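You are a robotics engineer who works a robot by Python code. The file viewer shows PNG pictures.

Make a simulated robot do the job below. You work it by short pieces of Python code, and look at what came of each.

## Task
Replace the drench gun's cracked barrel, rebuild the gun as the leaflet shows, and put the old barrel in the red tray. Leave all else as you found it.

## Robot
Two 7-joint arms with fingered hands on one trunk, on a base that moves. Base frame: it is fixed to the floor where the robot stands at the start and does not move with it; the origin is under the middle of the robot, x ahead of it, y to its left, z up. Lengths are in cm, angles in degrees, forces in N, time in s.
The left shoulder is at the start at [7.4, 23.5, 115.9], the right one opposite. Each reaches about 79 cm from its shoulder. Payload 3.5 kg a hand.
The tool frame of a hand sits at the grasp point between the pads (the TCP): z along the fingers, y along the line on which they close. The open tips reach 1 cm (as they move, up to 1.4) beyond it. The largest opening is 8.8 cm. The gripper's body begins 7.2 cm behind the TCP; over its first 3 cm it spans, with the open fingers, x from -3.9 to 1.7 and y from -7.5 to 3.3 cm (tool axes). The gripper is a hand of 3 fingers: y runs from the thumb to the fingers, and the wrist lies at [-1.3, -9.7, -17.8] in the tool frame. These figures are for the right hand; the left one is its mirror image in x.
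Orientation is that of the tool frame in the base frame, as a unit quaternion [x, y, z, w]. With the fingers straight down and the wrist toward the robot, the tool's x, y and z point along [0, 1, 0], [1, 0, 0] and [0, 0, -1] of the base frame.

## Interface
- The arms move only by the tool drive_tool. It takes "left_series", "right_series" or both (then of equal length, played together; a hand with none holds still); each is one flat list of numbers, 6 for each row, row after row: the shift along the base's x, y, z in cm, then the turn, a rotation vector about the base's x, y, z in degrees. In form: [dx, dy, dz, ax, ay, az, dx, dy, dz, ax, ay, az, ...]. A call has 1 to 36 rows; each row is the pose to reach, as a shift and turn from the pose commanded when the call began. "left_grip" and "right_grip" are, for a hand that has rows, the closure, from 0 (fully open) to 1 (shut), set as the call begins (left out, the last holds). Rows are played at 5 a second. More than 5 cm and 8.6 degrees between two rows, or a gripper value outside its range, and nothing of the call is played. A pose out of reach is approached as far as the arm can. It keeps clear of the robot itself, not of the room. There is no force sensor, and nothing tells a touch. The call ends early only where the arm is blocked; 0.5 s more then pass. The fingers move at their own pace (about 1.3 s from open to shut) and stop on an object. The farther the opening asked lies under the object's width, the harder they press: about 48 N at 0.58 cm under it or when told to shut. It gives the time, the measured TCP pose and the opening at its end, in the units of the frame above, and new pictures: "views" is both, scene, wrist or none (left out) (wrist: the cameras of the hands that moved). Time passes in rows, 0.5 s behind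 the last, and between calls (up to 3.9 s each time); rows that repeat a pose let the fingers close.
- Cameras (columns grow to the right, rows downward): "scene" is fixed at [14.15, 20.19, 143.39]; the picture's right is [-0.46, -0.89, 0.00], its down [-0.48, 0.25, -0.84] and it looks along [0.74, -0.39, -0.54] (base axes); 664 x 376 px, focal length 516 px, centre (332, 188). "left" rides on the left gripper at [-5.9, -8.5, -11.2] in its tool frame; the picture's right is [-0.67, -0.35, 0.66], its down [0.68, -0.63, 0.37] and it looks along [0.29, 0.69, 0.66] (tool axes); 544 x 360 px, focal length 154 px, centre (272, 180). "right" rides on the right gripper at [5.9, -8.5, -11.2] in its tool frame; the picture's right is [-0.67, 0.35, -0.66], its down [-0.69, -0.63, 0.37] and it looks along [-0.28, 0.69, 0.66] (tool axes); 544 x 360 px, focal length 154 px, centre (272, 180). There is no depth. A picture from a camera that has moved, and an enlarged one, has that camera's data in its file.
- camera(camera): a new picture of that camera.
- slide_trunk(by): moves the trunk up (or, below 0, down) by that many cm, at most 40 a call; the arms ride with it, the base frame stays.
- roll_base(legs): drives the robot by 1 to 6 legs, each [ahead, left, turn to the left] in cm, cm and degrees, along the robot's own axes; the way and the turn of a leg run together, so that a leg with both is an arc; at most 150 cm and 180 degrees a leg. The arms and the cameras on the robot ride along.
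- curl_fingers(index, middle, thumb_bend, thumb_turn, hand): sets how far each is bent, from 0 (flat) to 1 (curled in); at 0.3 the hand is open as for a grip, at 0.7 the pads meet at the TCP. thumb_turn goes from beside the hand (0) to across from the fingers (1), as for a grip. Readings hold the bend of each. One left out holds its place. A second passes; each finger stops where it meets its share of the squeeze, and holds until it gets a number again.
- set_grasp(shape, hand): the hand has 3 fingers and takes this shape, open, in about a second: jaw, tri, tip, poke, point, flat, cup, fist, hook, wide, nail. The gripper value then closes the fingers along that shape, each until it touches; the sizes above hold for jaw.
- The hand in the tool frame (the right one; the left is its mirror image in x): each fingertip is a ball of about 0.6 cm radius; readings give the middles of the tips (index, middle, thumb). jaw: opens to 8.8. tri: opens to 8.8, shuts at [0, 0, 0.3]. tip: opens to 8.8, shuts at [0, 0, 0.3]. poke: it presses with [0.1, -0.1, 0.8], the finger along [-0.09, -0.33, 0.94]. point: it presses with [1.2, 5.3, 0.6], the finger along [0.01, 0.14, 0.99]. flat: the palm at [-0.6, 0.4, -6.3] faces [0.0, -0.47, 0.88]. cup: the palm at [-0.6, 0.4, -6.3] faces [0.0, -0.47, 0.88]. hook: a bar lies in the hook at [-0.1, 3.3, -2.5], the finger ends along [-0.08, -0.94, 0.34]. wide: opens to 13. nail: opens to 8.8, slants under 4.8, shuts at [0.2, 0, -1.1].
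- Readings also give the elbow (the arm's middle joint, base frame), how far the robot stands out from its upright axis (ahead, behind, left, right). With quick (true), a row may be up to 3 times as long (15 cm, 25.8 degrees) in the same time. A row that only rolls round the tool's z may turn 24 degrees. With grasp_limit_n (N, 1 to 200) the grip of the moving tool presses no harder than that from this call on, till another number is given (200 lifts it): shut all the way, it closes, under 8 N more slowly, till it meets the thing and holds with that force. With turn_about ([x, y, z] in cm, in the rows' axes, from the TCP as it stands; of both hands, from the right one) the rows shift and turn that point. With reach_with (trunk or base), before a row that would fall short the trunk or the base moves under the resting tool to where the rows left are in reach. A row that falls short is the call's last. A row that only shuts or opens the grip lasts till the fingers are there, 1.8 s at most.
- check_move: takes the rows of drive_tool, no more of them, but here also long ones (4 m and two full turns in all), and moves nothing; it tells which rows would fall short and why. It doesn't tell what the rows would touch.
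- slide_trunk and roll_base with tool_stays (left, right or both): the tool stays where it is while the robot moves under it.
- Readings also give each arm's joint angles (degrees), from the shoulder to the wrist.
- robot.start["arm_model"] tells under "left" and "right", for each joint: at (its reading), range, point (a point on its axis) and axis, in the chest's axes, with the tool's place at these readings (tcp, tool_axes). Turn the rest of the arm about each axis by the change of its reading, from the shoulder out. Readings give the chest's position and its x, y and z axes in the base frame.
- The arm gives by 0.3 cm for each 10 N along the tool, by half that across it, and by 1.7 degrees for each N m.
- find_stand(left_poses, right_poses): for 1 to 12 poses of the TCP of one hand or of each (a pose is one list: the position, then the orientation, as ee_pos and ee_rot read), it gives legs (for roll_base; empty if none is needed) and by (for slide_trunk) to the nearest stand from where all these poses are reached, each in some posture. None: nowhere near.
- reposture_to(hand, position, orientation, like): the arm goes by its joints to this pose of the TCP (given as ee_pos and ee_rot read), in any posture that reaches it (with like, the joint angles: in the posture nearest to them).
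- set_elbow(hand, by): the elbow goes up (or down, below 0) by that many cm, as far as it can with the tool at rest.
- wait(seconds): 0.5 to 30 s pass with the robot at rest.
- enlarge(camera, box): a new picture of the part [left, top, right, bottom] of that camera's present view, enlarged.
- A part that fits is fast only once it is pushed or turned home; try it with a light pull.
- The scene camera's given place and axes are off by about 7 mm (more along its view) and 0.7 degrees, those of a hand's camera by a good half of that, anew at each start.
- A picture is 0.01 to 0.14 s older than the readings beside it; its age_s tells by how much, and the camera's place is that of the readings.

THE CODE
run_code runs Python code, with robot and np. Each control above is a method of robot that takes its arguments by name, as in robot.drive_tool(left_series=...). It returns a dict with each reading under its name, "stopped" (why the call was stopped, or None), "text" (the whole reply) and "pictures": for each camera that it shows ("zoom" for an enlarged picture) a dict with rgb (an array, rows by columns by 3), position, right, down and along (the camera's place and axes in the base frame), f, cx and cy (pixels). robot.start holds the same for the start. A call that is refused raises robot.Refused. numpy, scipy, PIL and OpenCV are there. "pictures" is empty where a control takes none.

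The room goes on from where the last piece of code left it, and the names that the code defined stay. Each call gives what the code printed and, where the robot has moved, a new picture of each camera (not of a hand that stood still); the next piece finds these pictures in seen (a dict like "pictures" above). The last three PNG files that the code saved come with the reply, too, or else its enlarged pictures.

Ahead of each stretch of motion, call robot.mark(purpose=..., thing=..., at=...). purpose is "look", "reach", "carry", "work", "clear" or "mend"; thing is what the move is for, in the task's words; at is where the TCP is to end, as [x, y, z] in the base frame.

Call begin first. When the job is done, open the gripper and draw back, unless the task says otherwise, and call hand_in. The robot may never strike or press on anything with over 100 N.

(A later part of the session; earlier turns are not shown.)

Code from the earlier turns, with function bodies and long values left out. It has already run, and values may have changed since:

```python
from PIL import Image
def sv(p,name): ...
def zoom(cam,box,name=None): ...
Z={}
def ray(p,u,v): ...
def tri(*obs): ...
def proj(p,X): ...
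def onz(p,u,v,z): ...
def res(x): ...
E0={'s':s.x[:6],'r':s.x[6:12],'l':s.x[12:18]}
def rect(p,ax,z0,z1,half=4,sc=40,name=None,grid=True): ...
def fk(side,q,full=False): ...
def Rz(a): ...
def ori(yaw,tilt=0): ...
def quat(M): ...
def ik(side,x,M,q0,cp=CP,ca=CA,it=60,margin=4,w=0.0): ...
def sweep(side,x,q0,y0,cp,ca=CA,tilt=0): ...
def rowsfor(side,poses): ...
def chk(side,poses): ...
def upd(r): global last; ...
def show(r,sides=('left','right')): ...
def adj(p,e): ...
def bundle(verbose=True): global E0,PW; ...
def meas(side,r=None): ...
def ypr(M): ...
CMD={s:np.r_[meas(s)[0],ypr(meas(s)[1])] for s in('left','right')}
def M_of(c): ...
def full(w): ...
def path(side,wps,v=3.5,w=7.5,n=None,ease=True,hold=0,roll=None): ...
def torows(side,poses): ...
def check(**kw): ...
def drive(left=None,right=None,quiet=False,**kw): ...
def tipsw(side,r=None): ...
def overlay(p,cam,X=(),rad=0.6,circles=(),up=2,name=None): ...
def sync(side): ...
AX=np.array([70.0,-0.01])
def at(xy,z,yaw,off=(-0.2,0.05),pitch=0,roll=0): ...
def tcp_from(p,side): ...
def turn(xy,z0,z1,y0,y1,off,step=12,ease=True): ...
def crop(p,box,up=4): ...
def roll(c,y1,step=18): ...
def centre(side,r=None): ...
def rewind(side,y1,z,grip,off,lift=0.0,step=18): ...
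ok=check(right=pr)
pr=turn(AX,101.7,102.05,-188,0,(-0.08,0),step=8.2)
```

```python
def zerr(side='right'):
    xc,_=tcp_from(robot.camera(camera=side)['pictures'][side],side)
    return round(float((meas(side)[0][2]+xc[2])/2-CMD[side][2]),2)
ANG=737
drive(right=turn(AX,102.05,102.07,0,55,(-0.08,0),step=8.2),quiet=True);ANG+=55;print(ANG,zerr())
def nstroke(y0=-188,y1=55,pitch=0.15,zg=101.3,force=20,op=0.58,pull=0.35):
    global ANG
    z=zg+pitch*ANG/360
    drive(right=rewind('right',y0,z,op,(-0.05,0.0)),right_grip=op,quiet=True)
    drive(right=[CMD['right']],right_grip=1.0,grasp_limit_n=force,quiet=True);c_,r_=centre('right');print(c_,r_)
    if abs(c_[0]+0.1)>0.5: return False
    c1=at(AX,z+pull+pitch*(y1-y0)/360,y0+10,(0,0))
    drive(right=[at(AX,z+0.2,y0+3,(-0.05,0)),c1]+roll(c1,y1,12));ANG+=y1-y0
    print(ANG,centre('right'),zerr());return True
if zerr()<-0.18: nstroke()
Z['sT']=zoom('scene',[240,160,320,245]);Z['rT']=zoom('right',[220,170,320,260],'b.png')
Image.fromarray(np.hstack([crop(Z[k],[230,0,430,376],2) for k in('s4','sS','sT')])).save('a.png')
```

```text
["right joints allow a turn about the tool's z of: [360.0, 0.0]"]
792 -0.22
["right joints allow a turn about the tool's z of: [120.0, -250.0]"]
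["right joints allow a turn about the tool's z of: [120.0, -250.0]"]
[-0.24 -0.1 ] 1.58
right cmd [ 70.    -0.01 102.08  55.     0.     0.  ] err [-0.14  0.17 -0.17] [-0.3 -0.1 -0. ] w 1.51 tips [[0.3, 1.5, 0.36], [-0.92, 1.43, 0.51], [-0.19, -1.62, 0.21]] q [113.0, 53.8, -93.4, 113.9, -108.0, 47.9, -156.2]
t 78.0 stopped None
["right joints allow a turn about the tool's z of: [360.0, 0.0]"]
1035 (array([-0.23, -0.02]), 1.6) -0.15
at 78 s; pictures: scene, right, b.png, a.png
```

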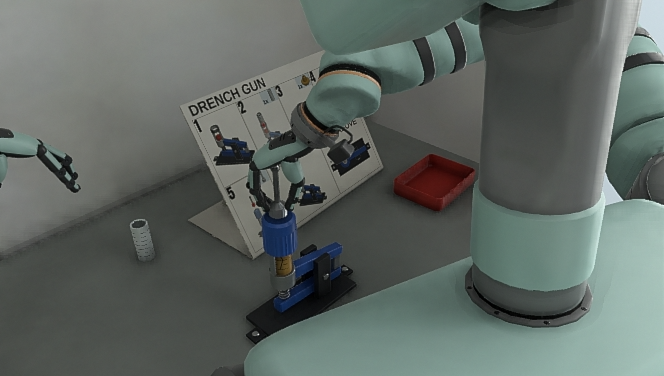

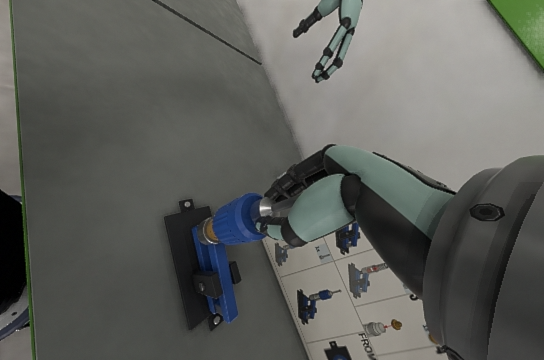

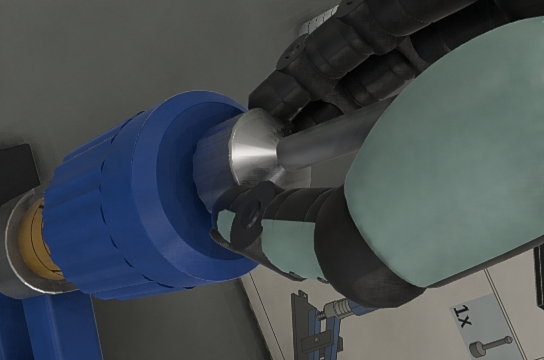

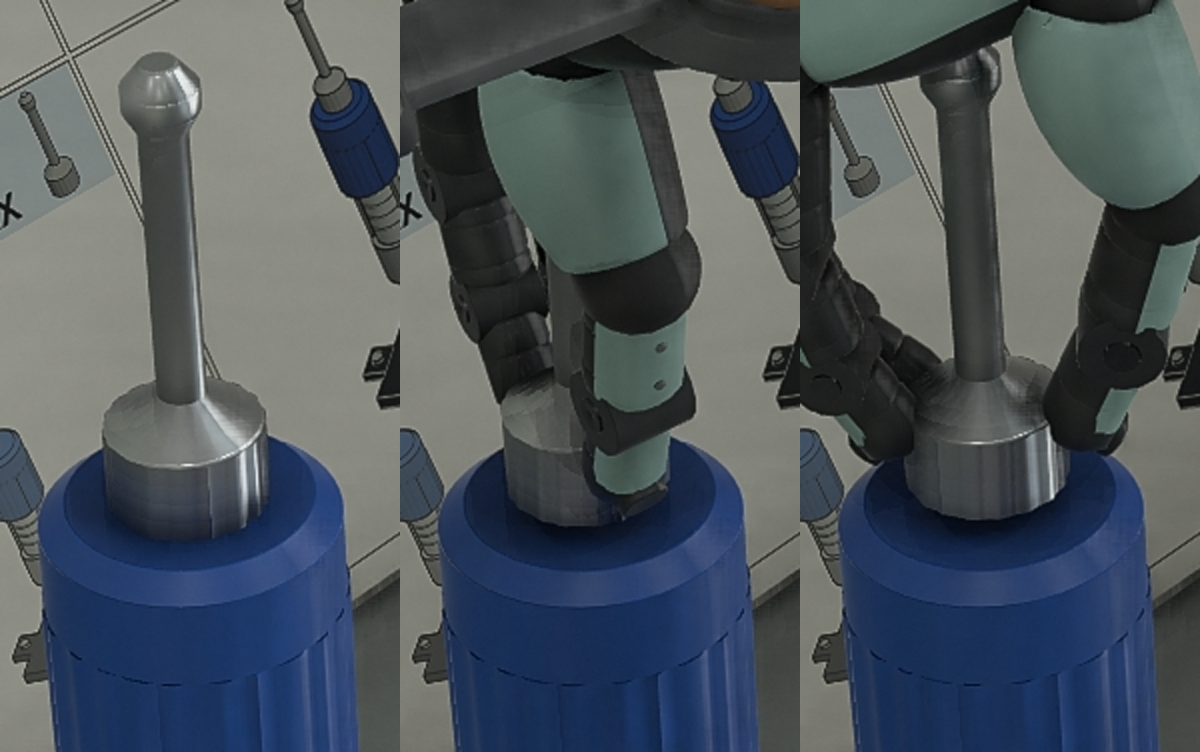

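```python
nstroke(y1=-20,pull=0.45)
Z['sU']=zoom('scene',[240,160,320,245]);Z['rU']=zoom('right',[220,170,320,260],'b.png');zoom('left',[285,35,345,85],'c.png')
Image.fromarray(np.hstack([crop(Z[k],[230,0,430,376],2) for k in('s4','sT','sU')])).save('a.png')
```

```text
["right joints allow a turn about the tool's z of: [120.0, -250.0]"]
["right joints allow a turn about the tool's z of: [120.0, -250.0]"]
[-0.03 -0.14] 1.65
right cmd [ 70.    -0.01 102.25 -20.     0.     0.  ] err [-0.06 -0.08  0.24] [-0.7 -0.2 -0. ] w 1.09 tips [[0.56, 1.04, 0.26], [-0.95, 1.09, 0.24], [0.24, -1.06, 0.09]] q [125.9, 34.8, -99.1, 109.4, -129.6, 97.7, -89.2]
t 87.0 stopped None
["right joints allow a turn about the tool's z of: [290.0, -80.0]"]
1203 (array([-0.23,  0.09]), 1.24) 0.28
at 87 s; pictures: scene, right, b.png, c.png, a.png
```

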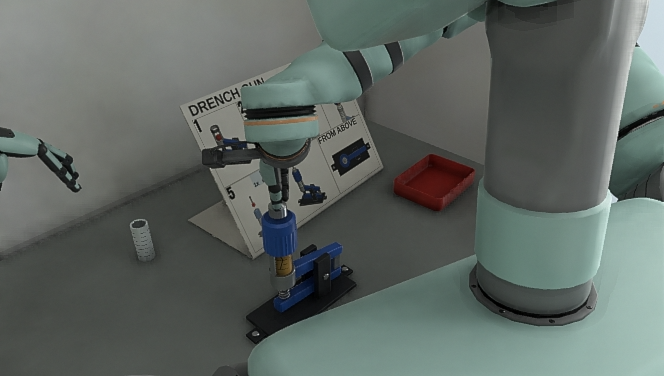

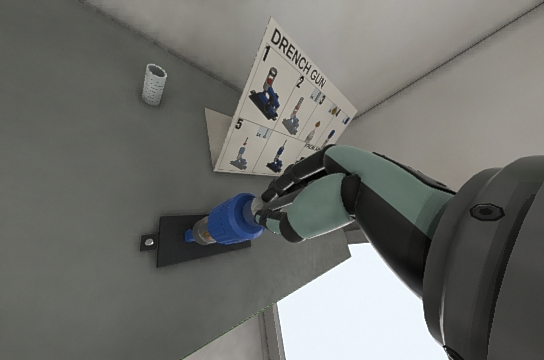

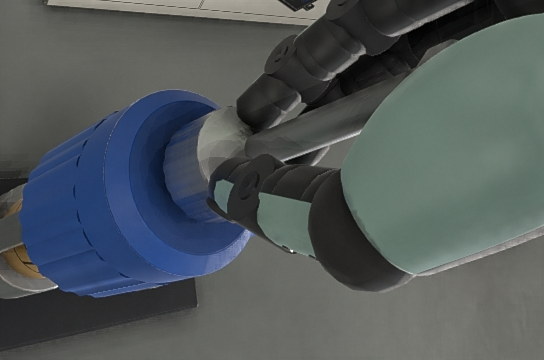

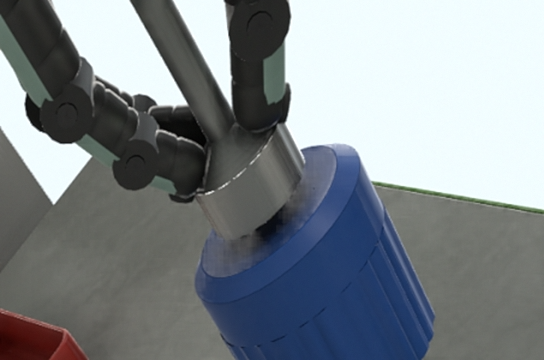

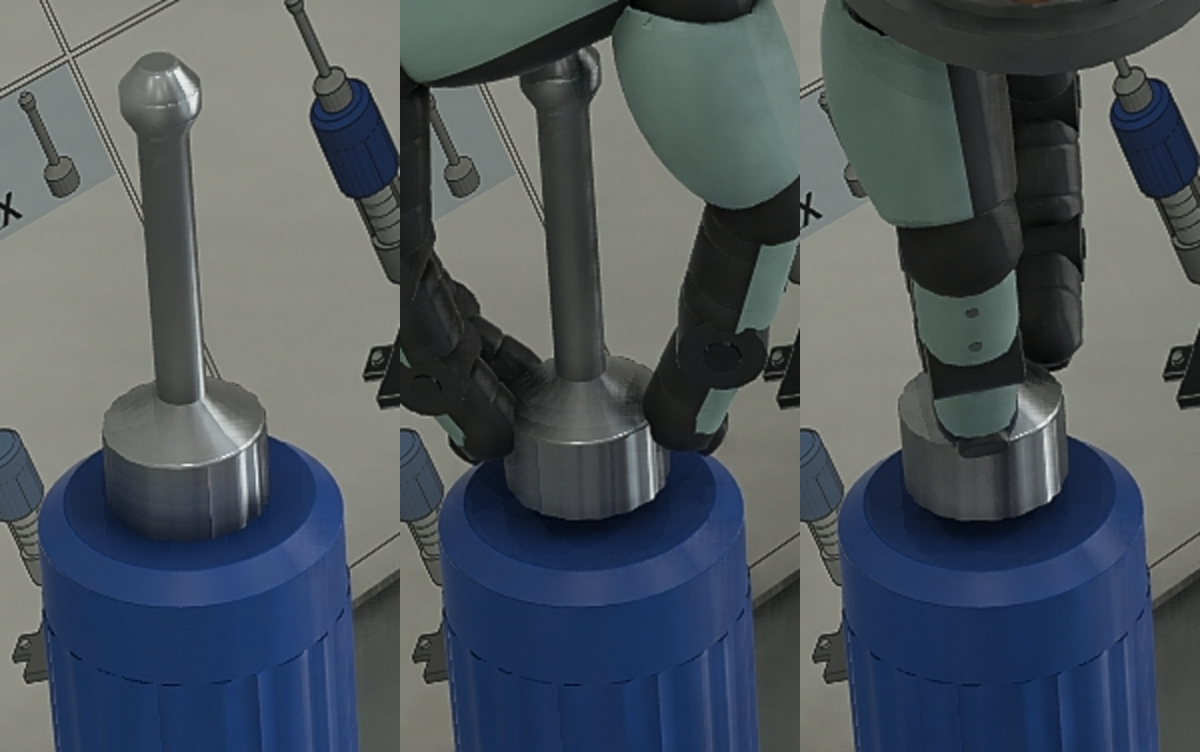

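```python
OFF=(-0.1,0.0)
robot.mark(purpose='mend',thing='nozzle',at=[70,0,101.6])
drive(right=[at(AX,102.25,-20,OFF),at(AX,102.0,-20,OFF),at(AX,101.62,-20,OFF)],right_grip=0.62)
drive(right=[CMD['right']],right_grip=1.0,grasp_limit_n=22);print(centre('right'))
Z['sV']=zoom('scene',[240,160,320,245]);Z['lV']=zoom('left',[285,35,345,85],'b.png');Z['rV']=zoom('right',[220,170,320,260],'c.png')
Image.fromarray(np.hstack([crop(Z[k],[230,0,430,376],2) for k in('s4','sU','sV')])).save('a.png')
```

```text
right cmd [ 70.03   0.08 101.62 -20.     0.     0.  ] err [-0.06 -0.17 -0.05] [-0.2  0.1 -0.1] w 3.46 tips [[0.48, 2.3, 0.34], [-0.88, 2.28, 0.31], [0.01, -2.44, 0.13]] q [124.8, 34.2, -99.3, 109.1, -130.1, 97.1, -88.2]
t 89.3 stopped None
["right joints allow a turn about the tool's z of: [290.0, -80.0]"]
right cmd [ 70.03   0.08 101.62 -20.     0.     0.  ] err [-0.07 -0.13 -0.1 ] [-0.2  0.1 -0.1] w 1.73 tips [[0.44, 1.47, 0.31], [-0.92, 1.3, 0.33], [0.04, -1.64, 0.18]] q [124.7, 34.0, -99.4, 109.1, -130.1, 97.1, -88.1]
t 90.8 stopped None
["right joints allow a turn about the tool's z of: [290.0, -80.0]"]
(array([-0.06, -0.05]), 1.6)
at 91 s; pictures: scene, right, b.png, c.png, a.png
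```

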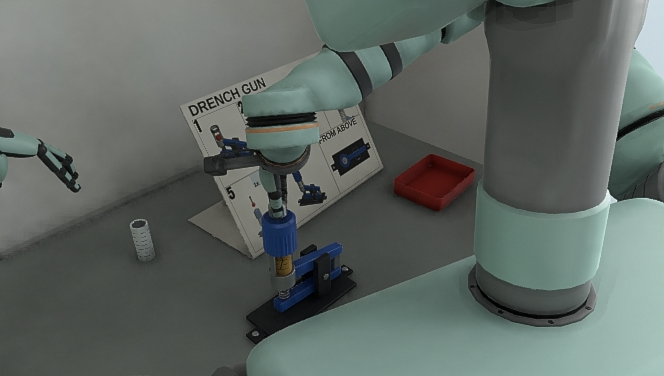

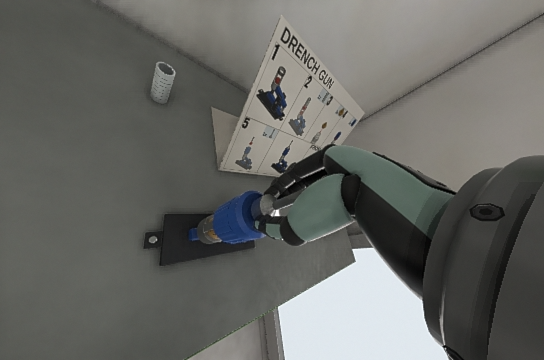

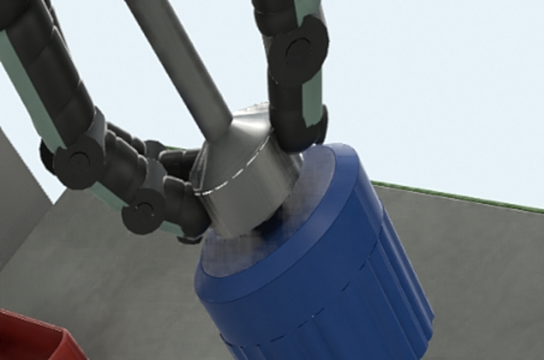

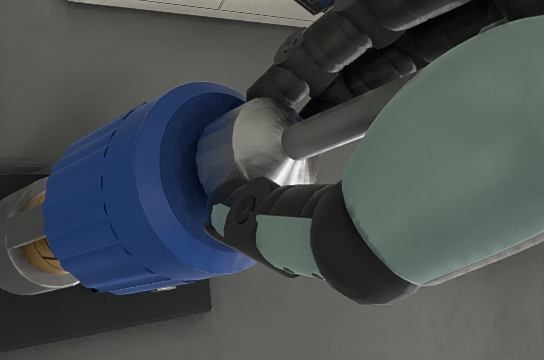

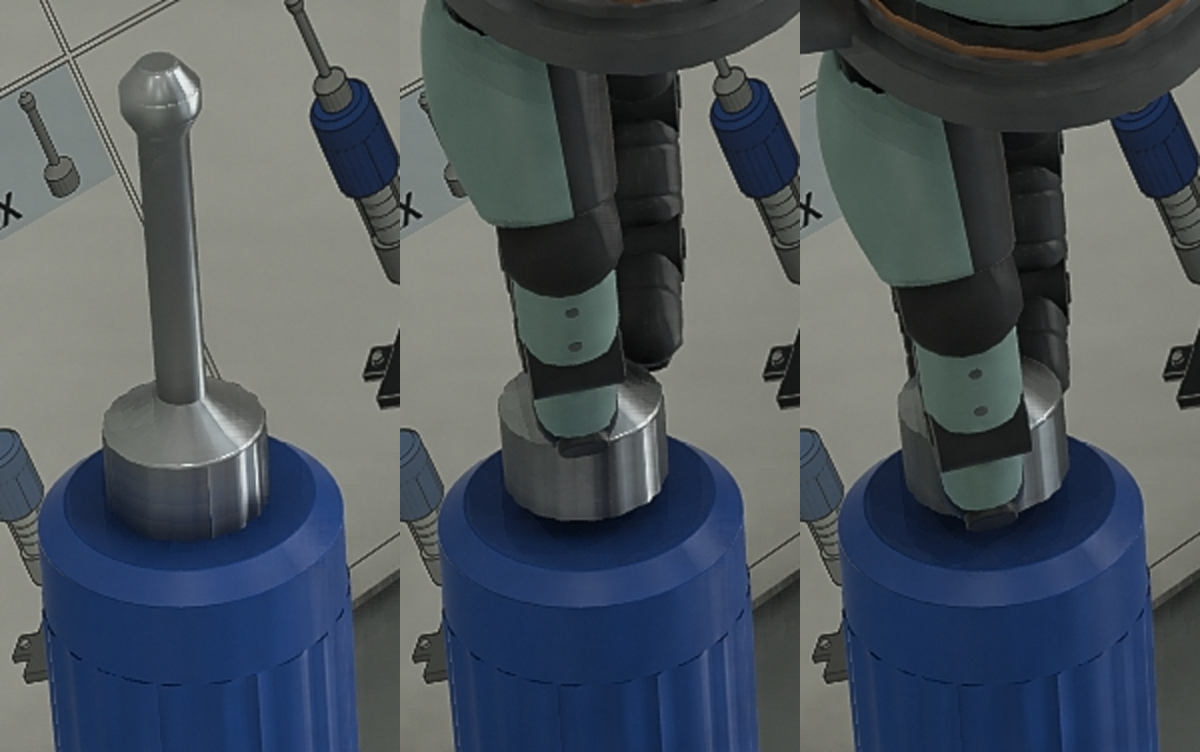

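```python
robot.mark(purpose='work',thing='nozzle',at=[70,0,102.1])
drive(right=turn(AX,101.62,102.15,-20,-5,OFF,step=5));print(centre('right'))
Z['sW']=zoom('scene',[240,160,320,245]);Z['lW']=zoom('left',[285,35,345,85],'b.png');Z['rW']=zoom('right',[220,170,320,260],'c.png')
Image.fromarray(np.hstack([crop(Z[k],[230,0,430,376],2) for k in('s4','sV','sW')])).save('a.png')
```

```text
right cmd [ 70.01   0.09 102.15  -5.     0.     0.  ] err [ 0.06 -0.1  -0.02] [-0.3  0.  -0.3] w 1.67 tips [[0.54, 1.37, 0.3], [-0.92, 1.28, 0.34], [0.04, -1.64, 0.18]] q [122.4, 39.4, -97.3, 113.7, -133.0, 89.4, -96.9]
t 92.0 stopped None
["right joints allow a turn about the tool's z of: [310.0, -60.0]"]
(array([-0.1 , -0.07]), 1.58)
at 92 s; pictures: scene, right, b.png, c.png, a.png
```

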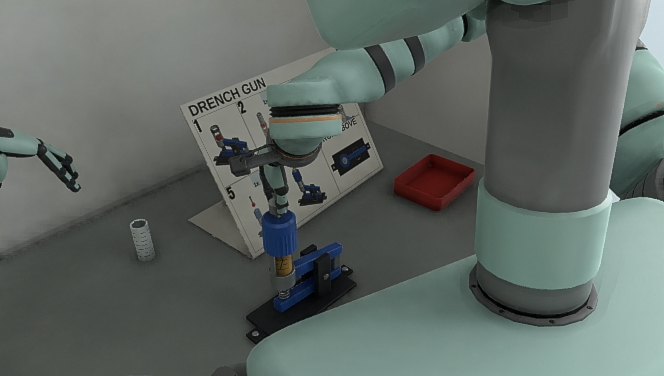

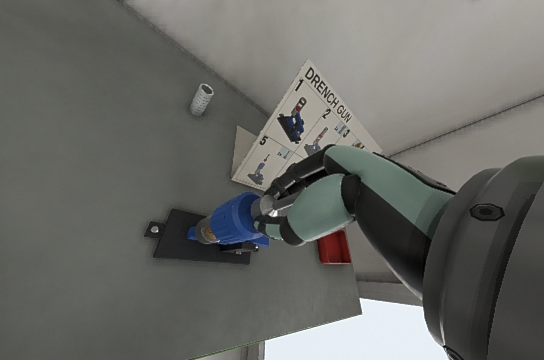

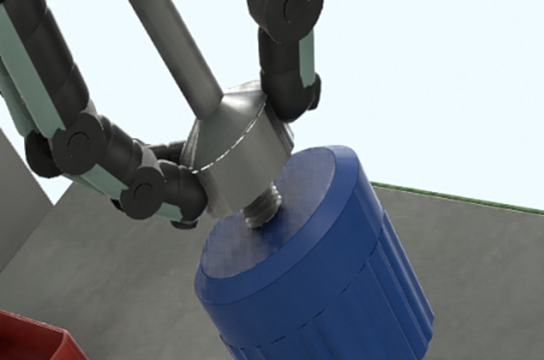

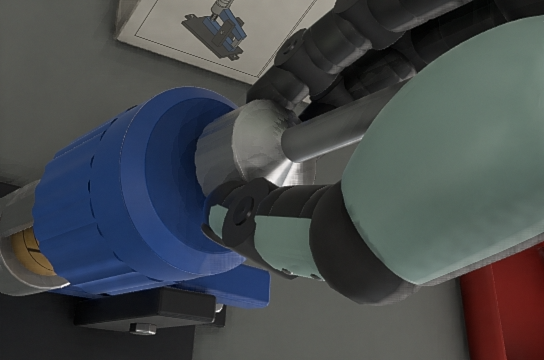

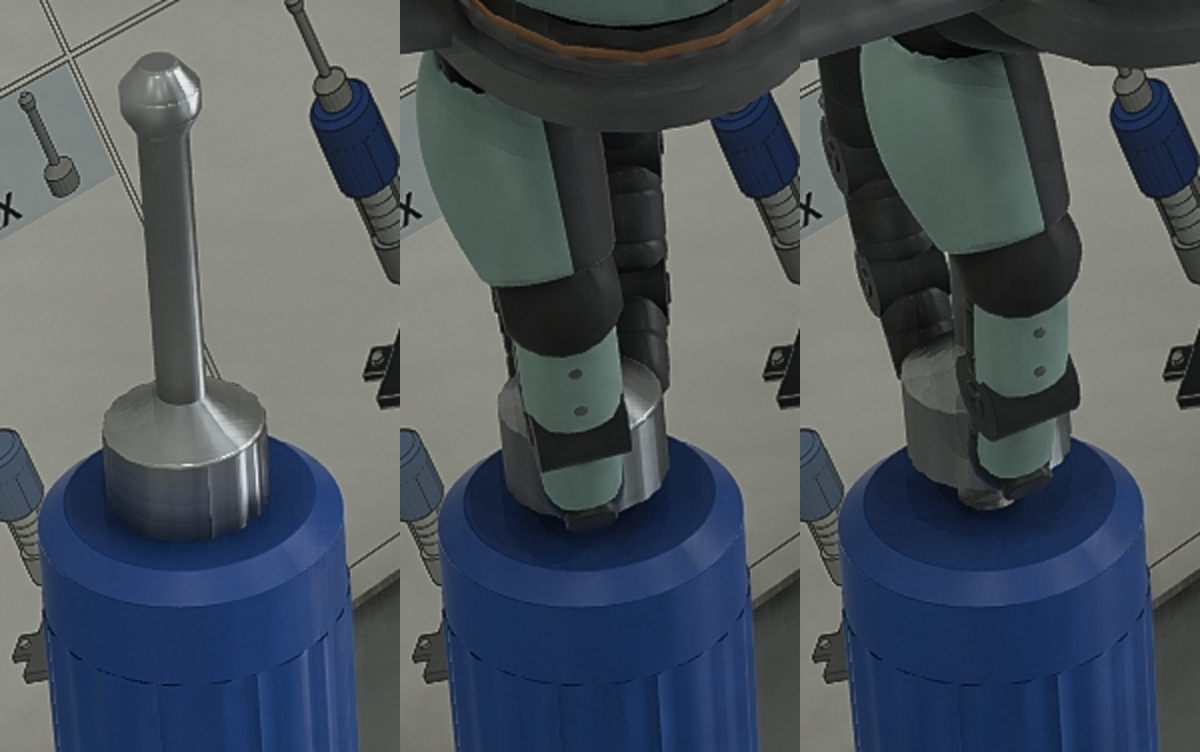

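```python
NB=PW['nb'][:2]
ims=[rect(adj(Z[k],E0[k[0]]),NB,78,91,half=3,sc=55) for k in('s7','r7','l7')]
Image.fromarray(np.hstack(ims)).save('a.png')
S=adj(robot.start['pictures']['scene'],E0['s']);S3=adj(Z['s3'],E0['s'])
for z in(83.5,84): print(z,[onz(S3,u,v,z) for u,v in[(128,184),(300,64),(512,138),(345,279)]])
print(onz(S3,340,337,80.55),onz(S3,125,250,80.55))
for nm,(u,v) in {'edge1':(372,372),'edge2':(548,205),'leafL':(253,258),'leafR':(383,168)}.items(): print(nm,onz(S,u,v,80.55))
im=overlay(seen['scene'],'s',circles=[(80,-31,80.55,1.3),(81,-21,80.55,2.45),(72,-26,80.55,1.4)],name='b.png')
```

```text
83.5 [array([ 93.07, -35.76,  83.5 ]), array([ 98.7 , -49.77,  83.5 ]), array([ 88.02, -54.38,  83.5 ]), array([ 82.01, -39.85,  83.5 ])]
84 [array([ 92.41, -35.29,  84.  ]), array([ 97.99, -49.18,  84.  ]), array([ 87.41, -53.75,  84.  ]), array([ 81.44, -39.35,  84.  ])]
[ 81.77 -39.79  80.55] [ 92.11 -35.18  80.55]
edge1 [54.11 -6.75 80.55]
edge2 [ 73.02 -61.78  80.55]
leafL [85.85 -0.18 80.55]
leafR [102.43 -38.95  80.55]
at 92 s; pictures: a.png, b.png
```

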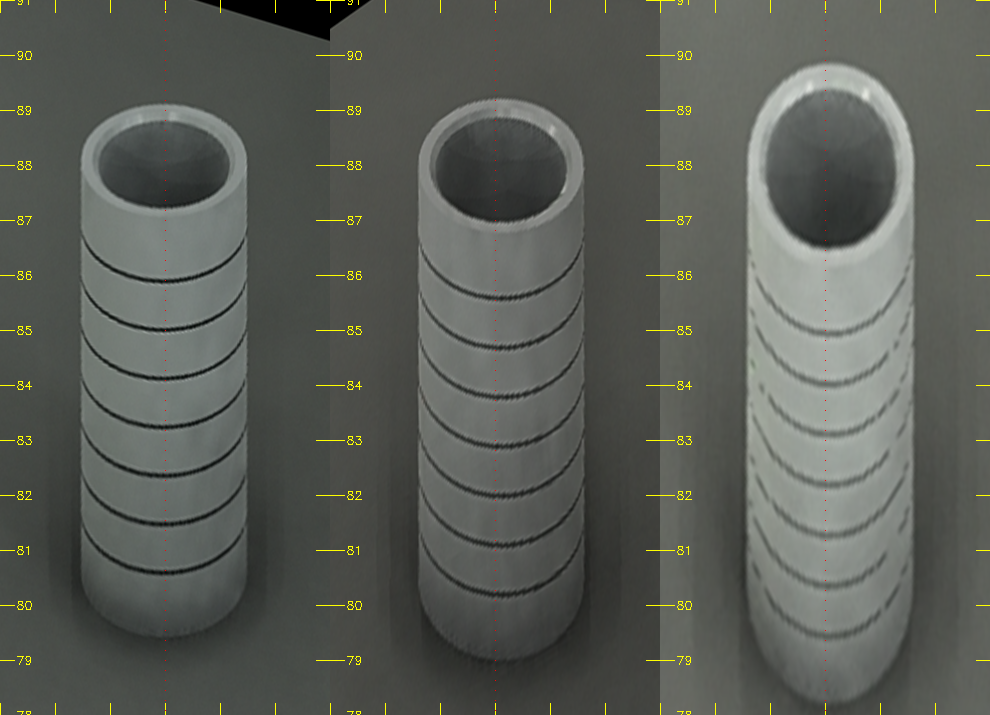

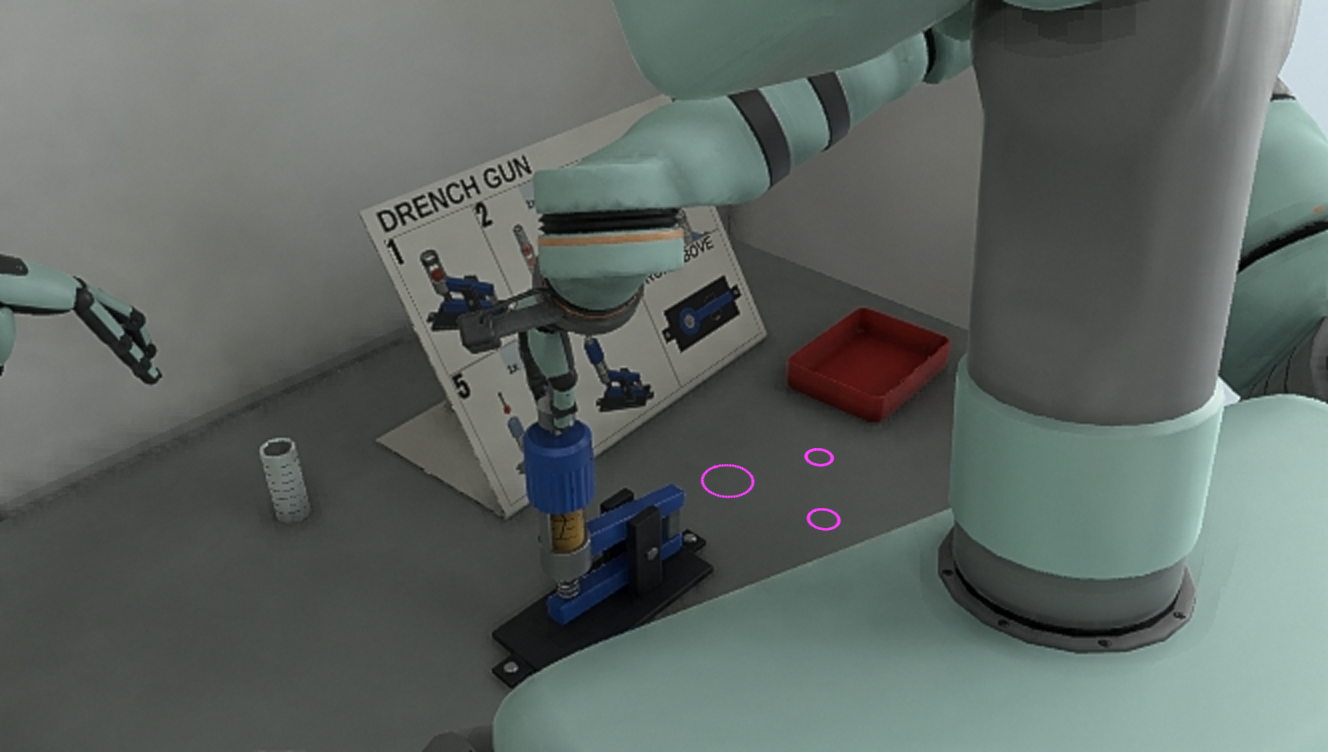

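```python
TZ=80.45
SPN=np.array([80.0,-31.0])
pr=path('right',[at(AX,103.6,-5,OFF),[72.5,-7,104,-6],[78.5,-25,94,-9],at(SPN,85,-10,OFF),at(SPN,81.75,-10,OFF)],v=3.0)
pr=[at(AX,102.7,-5,OFF)]+pr
print(np.array(pr)[:,:4])
if check(right=pr):
    robot.mark(purpose='carry',thing='nozzle',at=[80,-31,81.2])
    drive(right=pr);print(centre('right'))
Z['sX']=zoom('scene',[370,185,450,245],'a.png');Z['rX']=zoom('right',[220,170,320,260],'b.png');Z['sY']=zoom('scene',[245,190,315,260],'c.png')
```

```text
[[ 70.01   0.09 102.7   -5.  ]
 [ 70.01   0.09 103.57  -5.  ]
 [ 70.93  -2.5  103.91  -5.36]
 [ 71.87  -5.18 103.99  -5.73]
 [ 72.79  -7.85 103.97  -6.13]
 [ 73.7  -10.49 103.5   -6.55]
 [ 74.58 -13.02 102.6   -6.96]
 [ 75.42 -15.44 101.39  -7.36]
 [ 76.21 -17.75  99.95  -7.76]
 [ 76.95 -19.97  98.35  -8.14]
 [ 77.63 -22.1   96.62  -8.5 ]
 [ 78.26 -24.16  94.79  -8.86]
 [ 78.82 -26.17  92.87  -9.2 ]
 [ 79.31 -28.08  90.84  -9.52]
 [ 79.73 -29.74  88.59  -9.8 ]
 [ 79.99 -30.8   85.99  -9.98]
 [ 80.02 -30.9   83.17 -10.  ]
 [ 80.02 -30.9   81.75 -10.  ]]
['every row is in reach']
right cmd [ 80.02 -30.9   81.75 -10.     0.     0.  ] err [-0.14 -0.06  0.17] [0.2 0.1 0. ] w 1.67 tips [[0.61, 1.4, 0.31], [-0.96, 1.33, 0.31], [-0.15, -1.61, 0.22]] q [85.5, 68.7, -106.2, 98.6, -151.3, 48.4, -101.6]
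t 96.6 stopped None
["right joints allow a turn about the tool's z of: [140.0, -30.0]"]
(array([-0.11, -0.02]), 1.59)
at 97 s; pictures: scene, right, a.png, b.png, c.png
```

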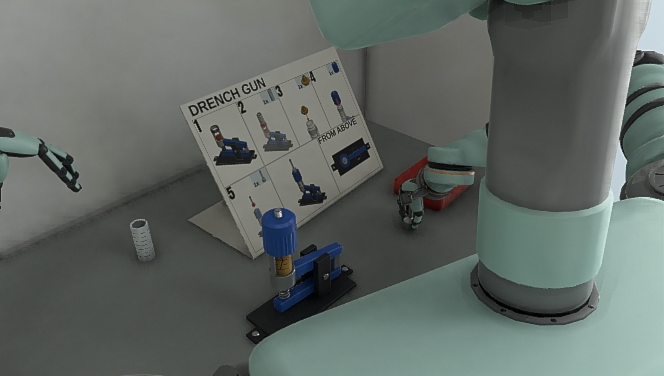

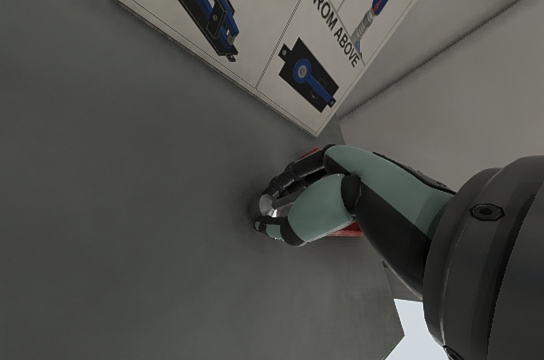

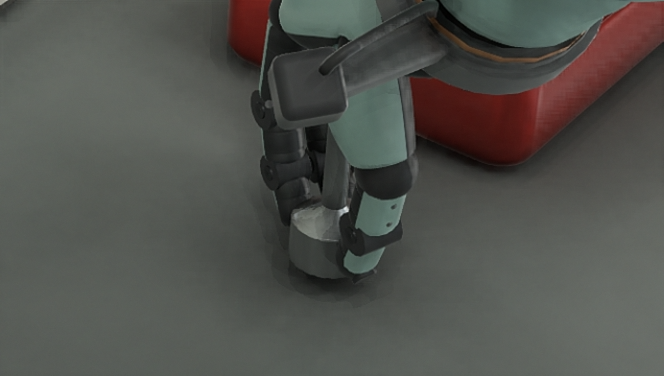

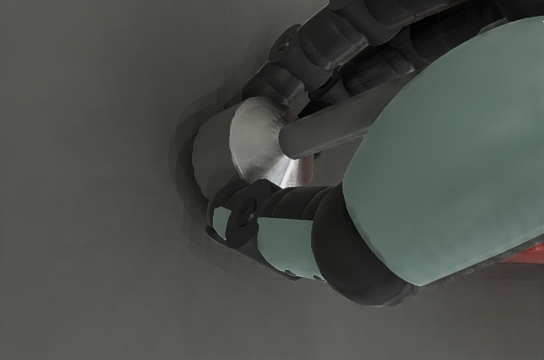

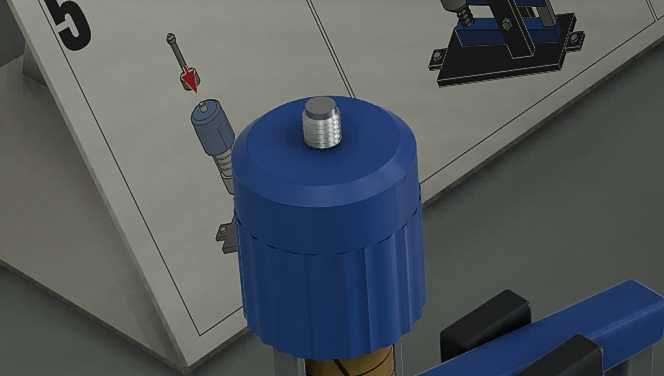

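```python
drive(right=[at(SPN,81.4,-10,OFF),at(SPN,81.15,-10,OFF),at(SPN,81.0,-10,OFF)]);print(zerr())
Z['sX2']=zoom('scene',[370,185,450,245],'a.png');Z['rX2']=zoom('right',[220,170,320,260],'b.png')
```

```text
right cmd [ 80.02 -30.9   81.   -10.     0.     0.  ] err [-0.05  0.15  0.24] [ 0.2  0.1 -0.1] w 1.68 tips [[0.61, 1.4, 0.31], [-0.96, 1.33, 0.31], [-0.15, -1.61, 0.22]] q [84.5, 67.9, -106.0, 97.7, -152.1, 48.1, -100.8]
t 97.5 stopped None
["right joints allow a turn about the tool's z of: [140.0, -30.0]"]
0.24
at 98 s; pictures: scene, right, a.png, b.png
```

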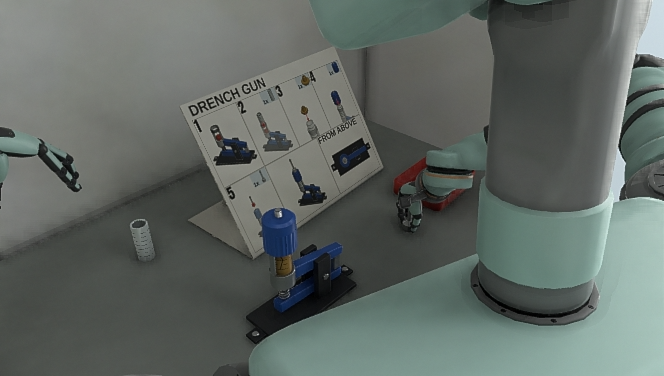

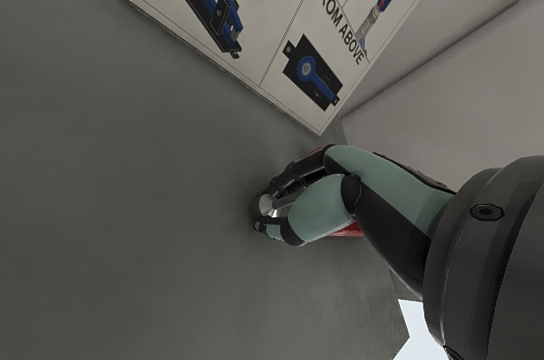

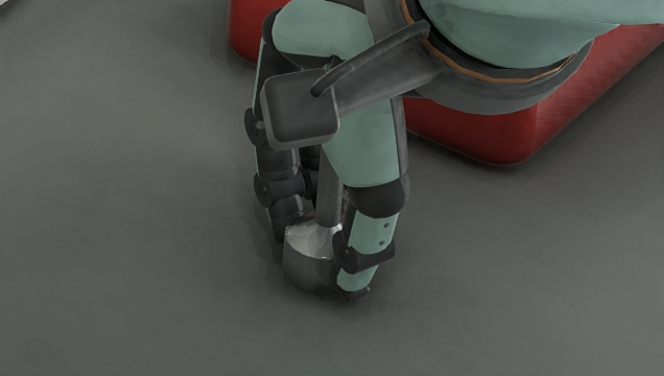

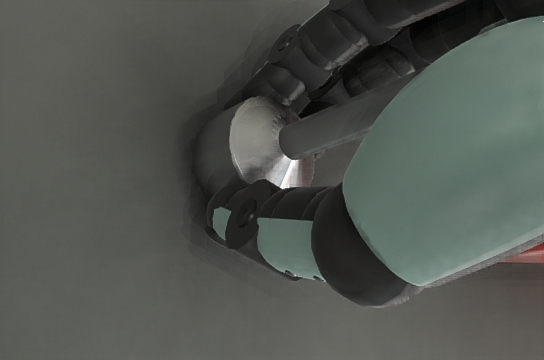

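```python
c=CMD['right'].copy();c[2]-=0.1
pr=[c,c,c+[0,0,1,0,0,0]];CM=CMD['right'].copy()
CMD['right']=pr[-1]
pr+=path('right',[at(SPN,91,-10,OFF)],v=3.2,ease=False)
CMD['right']=CM
robot.mark(purpose='clear',thing='nozzle',at=[80,-31,91])
pr2_start=pr[-1]
CMD['right']=pr[-1]
pr2=path('right',[[79,-27,98,-25],[73,-9,105.5,-85],at(AX,105.3,-130,(0,0)),at(AX,102.5,-165,(0,0)),at(AX,99.5,-185,(-0.1,0))],v=3.5,w=8.3)
CMD['right']=CM
print(len(pr),len(pr2))
if check(right=pr+pr2):
    drive(right=pr,right_grip=0.2)
    Z['sX3']=zoom('scene',[370,175,450,245],'a.png');Z['rX3']=zoom('right',[200,170,320,270],'b.png')
```

```text
6 23
['every row is in reach']
right cmd [ 80.02 -30.9   91.   -10.     0.     0.  ] err [-0.11  0.19 -0.01] [0.2 0.1 0. ] w 7.08 tips [[0.48, 4.06, 0.39], [-1.04, 4.09, 0.27], [0.04, -4.2, 0.13]] q [98.5, 75.7, -107.9, 105.4, -139.0, 53.6, -112.7]
t 99.2 stopped None
["right joints allow a turn about the tool's z of: [160.0, -30.0]"]
at 99 s; pictures: scene, right, a.png, b.png
```

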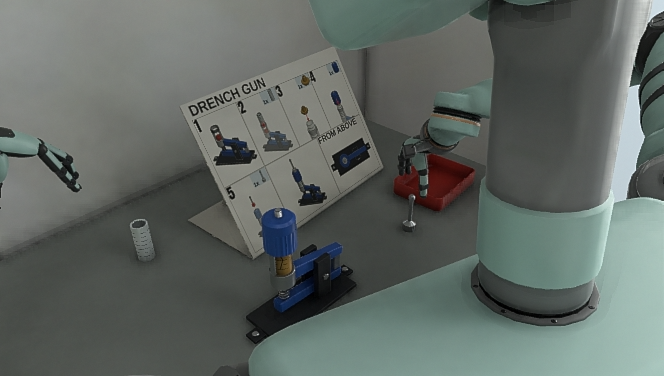

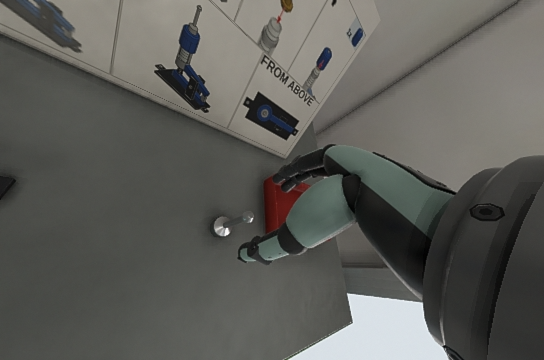

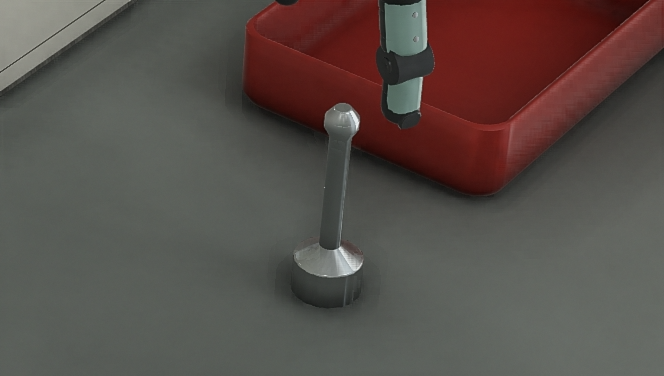

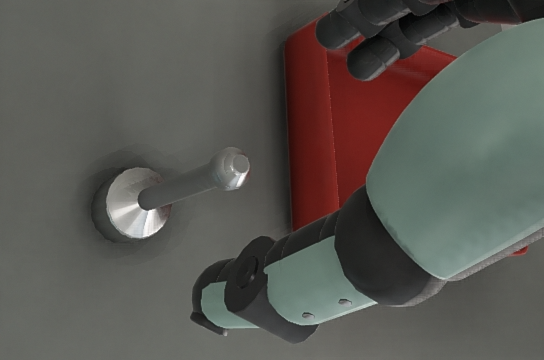

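```python
OFF=(-0.1,0.0)
pr=path('right',[[79,-27,98,-25],[73,-9,105.5,-85],at(AX,105.0,-130,(0,0)),at(AX,101.5,-165,(0,0)),at(AX,97.0,-188,OFF)],v=3.5,w=8.3)
print(len(pr))
if check(right=pr):
    robot.mark(purpose='reach',thing='blue cap',at=[70,0,97])
    drive(right=pr)
cc=[(AX[0],AX[1],100.47,2.0),(AX[0],AX[1],98.4,2.43),(AX[0],AX[1],94.9,2.43)]
Z['sZ']=zoom('scene',[240,190,325,275]);Z['lZ']=zoom('left',[275,35,365,105])
overlay(Z['sZ'],'s',list(tipsw('right')),circles=cc,name='a.png');overlay(Z['lZ'],'l',list(tipsw('right')),circles=cc,name='b.png');
```

```text
23
['every row is in reach']
right cmd [  69.99   -0.11   97.   -188.      0.      0.  ] err [-0.12  0.03  0.03] [ 0.2  0.1 -0.3] w 7.09 tips [[0.48, 4.06, 0.39], [-0.93, 4.06, 0.32], [0.04, -4.2, 0.13]] q [97.8, 23.5, -79.3, 60.5, -96.2, 125.7, 22.1]
t 104.9 stopped None
["right joints allow a turn about the tool's z of: [120.0, -250.0]"]
at 105 s; pictures: scene, right, a.png, b.png
```

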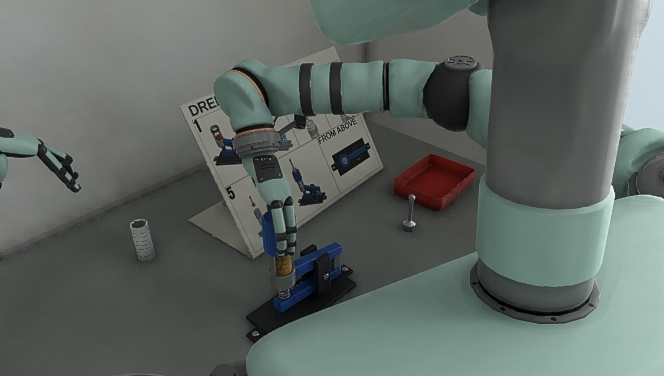

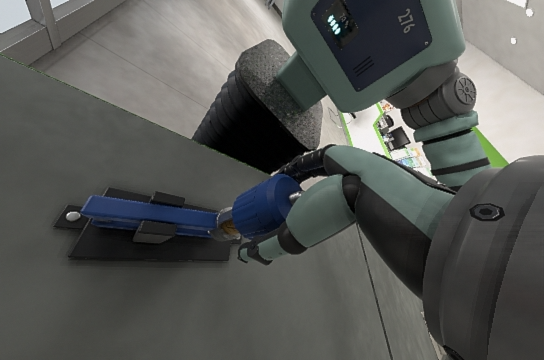

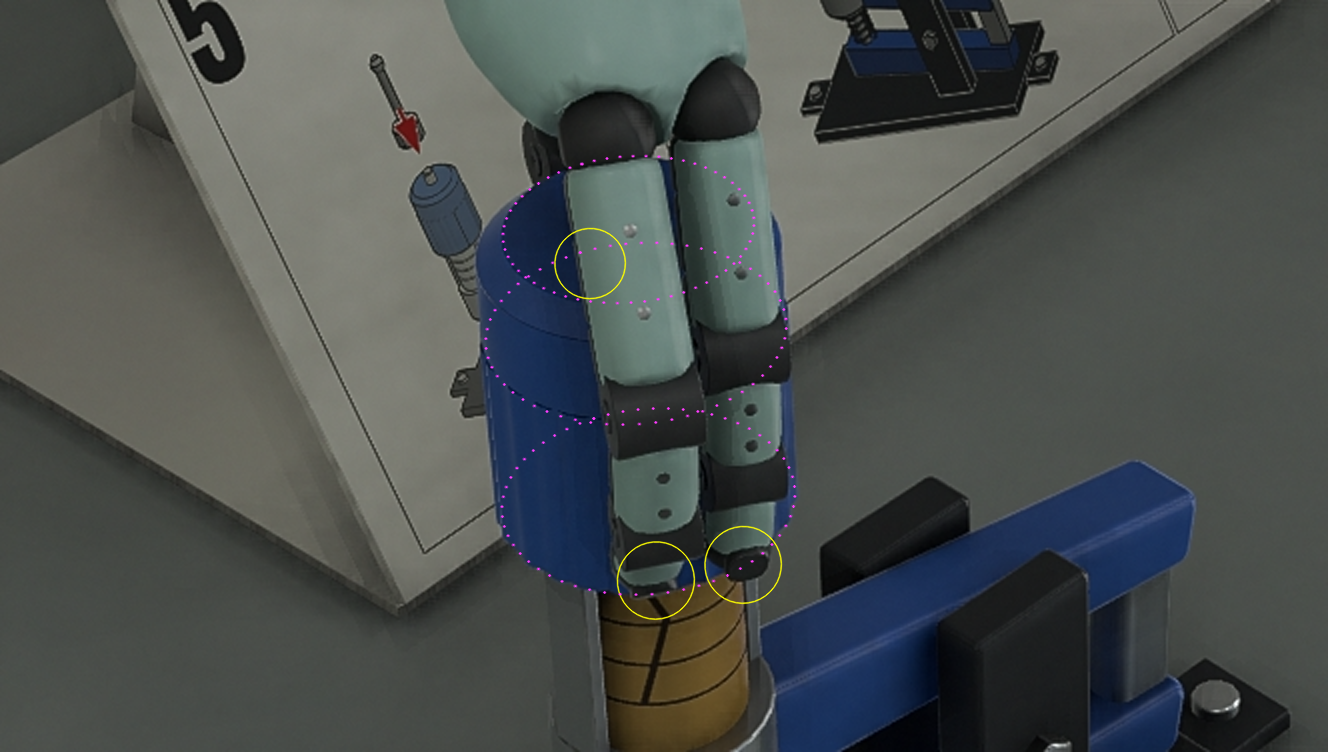

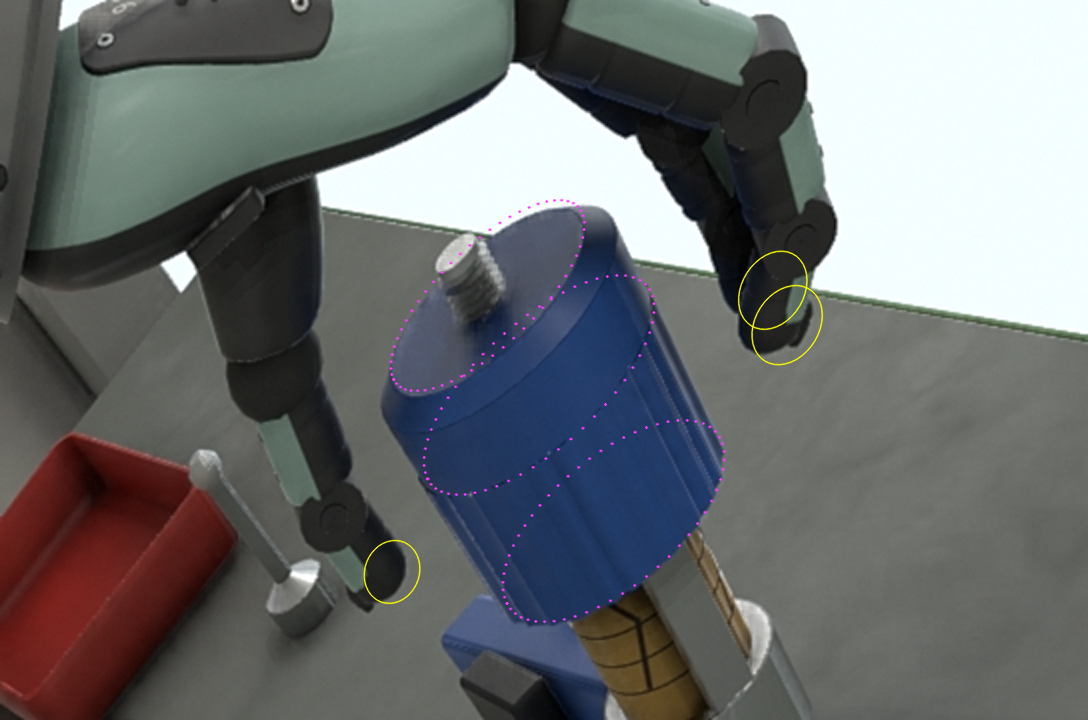

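```python
robot.mark(purpose='work',thing='blue cap',at=[70,0,97])
drive(right=[CMD['right']],right_grip=1.0,grasp_limit_n=45);print(centre('right'))
CB=[240,190,325,275]
Z['sa']=zoom('scene',CB);Z['la']=zoom('left',[275,35,365,105])
drive(right=turn(AX,97.0,97.05,-188,-158,OFF,step=5));print(centre('right'))
Z['sb']=zoom('scene',CB);Z['lb']=zoom('left',[275,35,365,105])
Image.fromarray(np.hstack([crop(Z[k],[220,40,430,376],2) for k in('sZ','sa','sb')])).save('a.png')
Image.fromarray(np.hstack([crop(Z[k],[150,60,430,360],2) for k in('la','lb')])).save('b.png')
```

```text
right cmd [  69.99   -0.11   97.   -188.      0.      0.  ] err [-0.14  0.03  0.01] [ 0.2  0.1 -0.3] w 4.42 tips [[0.51, 2.82, 0.27], [-0.96, 2.78, 0.26], [-0.01, -2.97, 0.26]] q [97.8, 23.5, -79.3, 60.5, -96.3, 125.7, 22.1]
t 106.4 stopped None
["right joints allow a turn about the tool's z of: [120.0, -250.0]"]
(array([-0.15, -0.04]), 2.93)
right cmd [  70.04   -0.1    97.05 -158.      0.      0.  ] err [ 0.2  -0.21 -0.11] [-0.1  0.3 -0.2] w 2.95 tips [[0.79, 2.46, 0.24], [-0.89, 2.69, 0.26], [-0.75, -2.69, 0.21]] q [107.7, 16.0, -95.5, 54.1, -100.6, 137.9, -16.9]
t 108.3 stopped None
["right joints allow a turn about the tool's z of: [150.0, -220.0]"]
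(array([-0.4 ,  0.01]), 2.72)
at 108 s; pictures: scene, right, a.png, b.png
```

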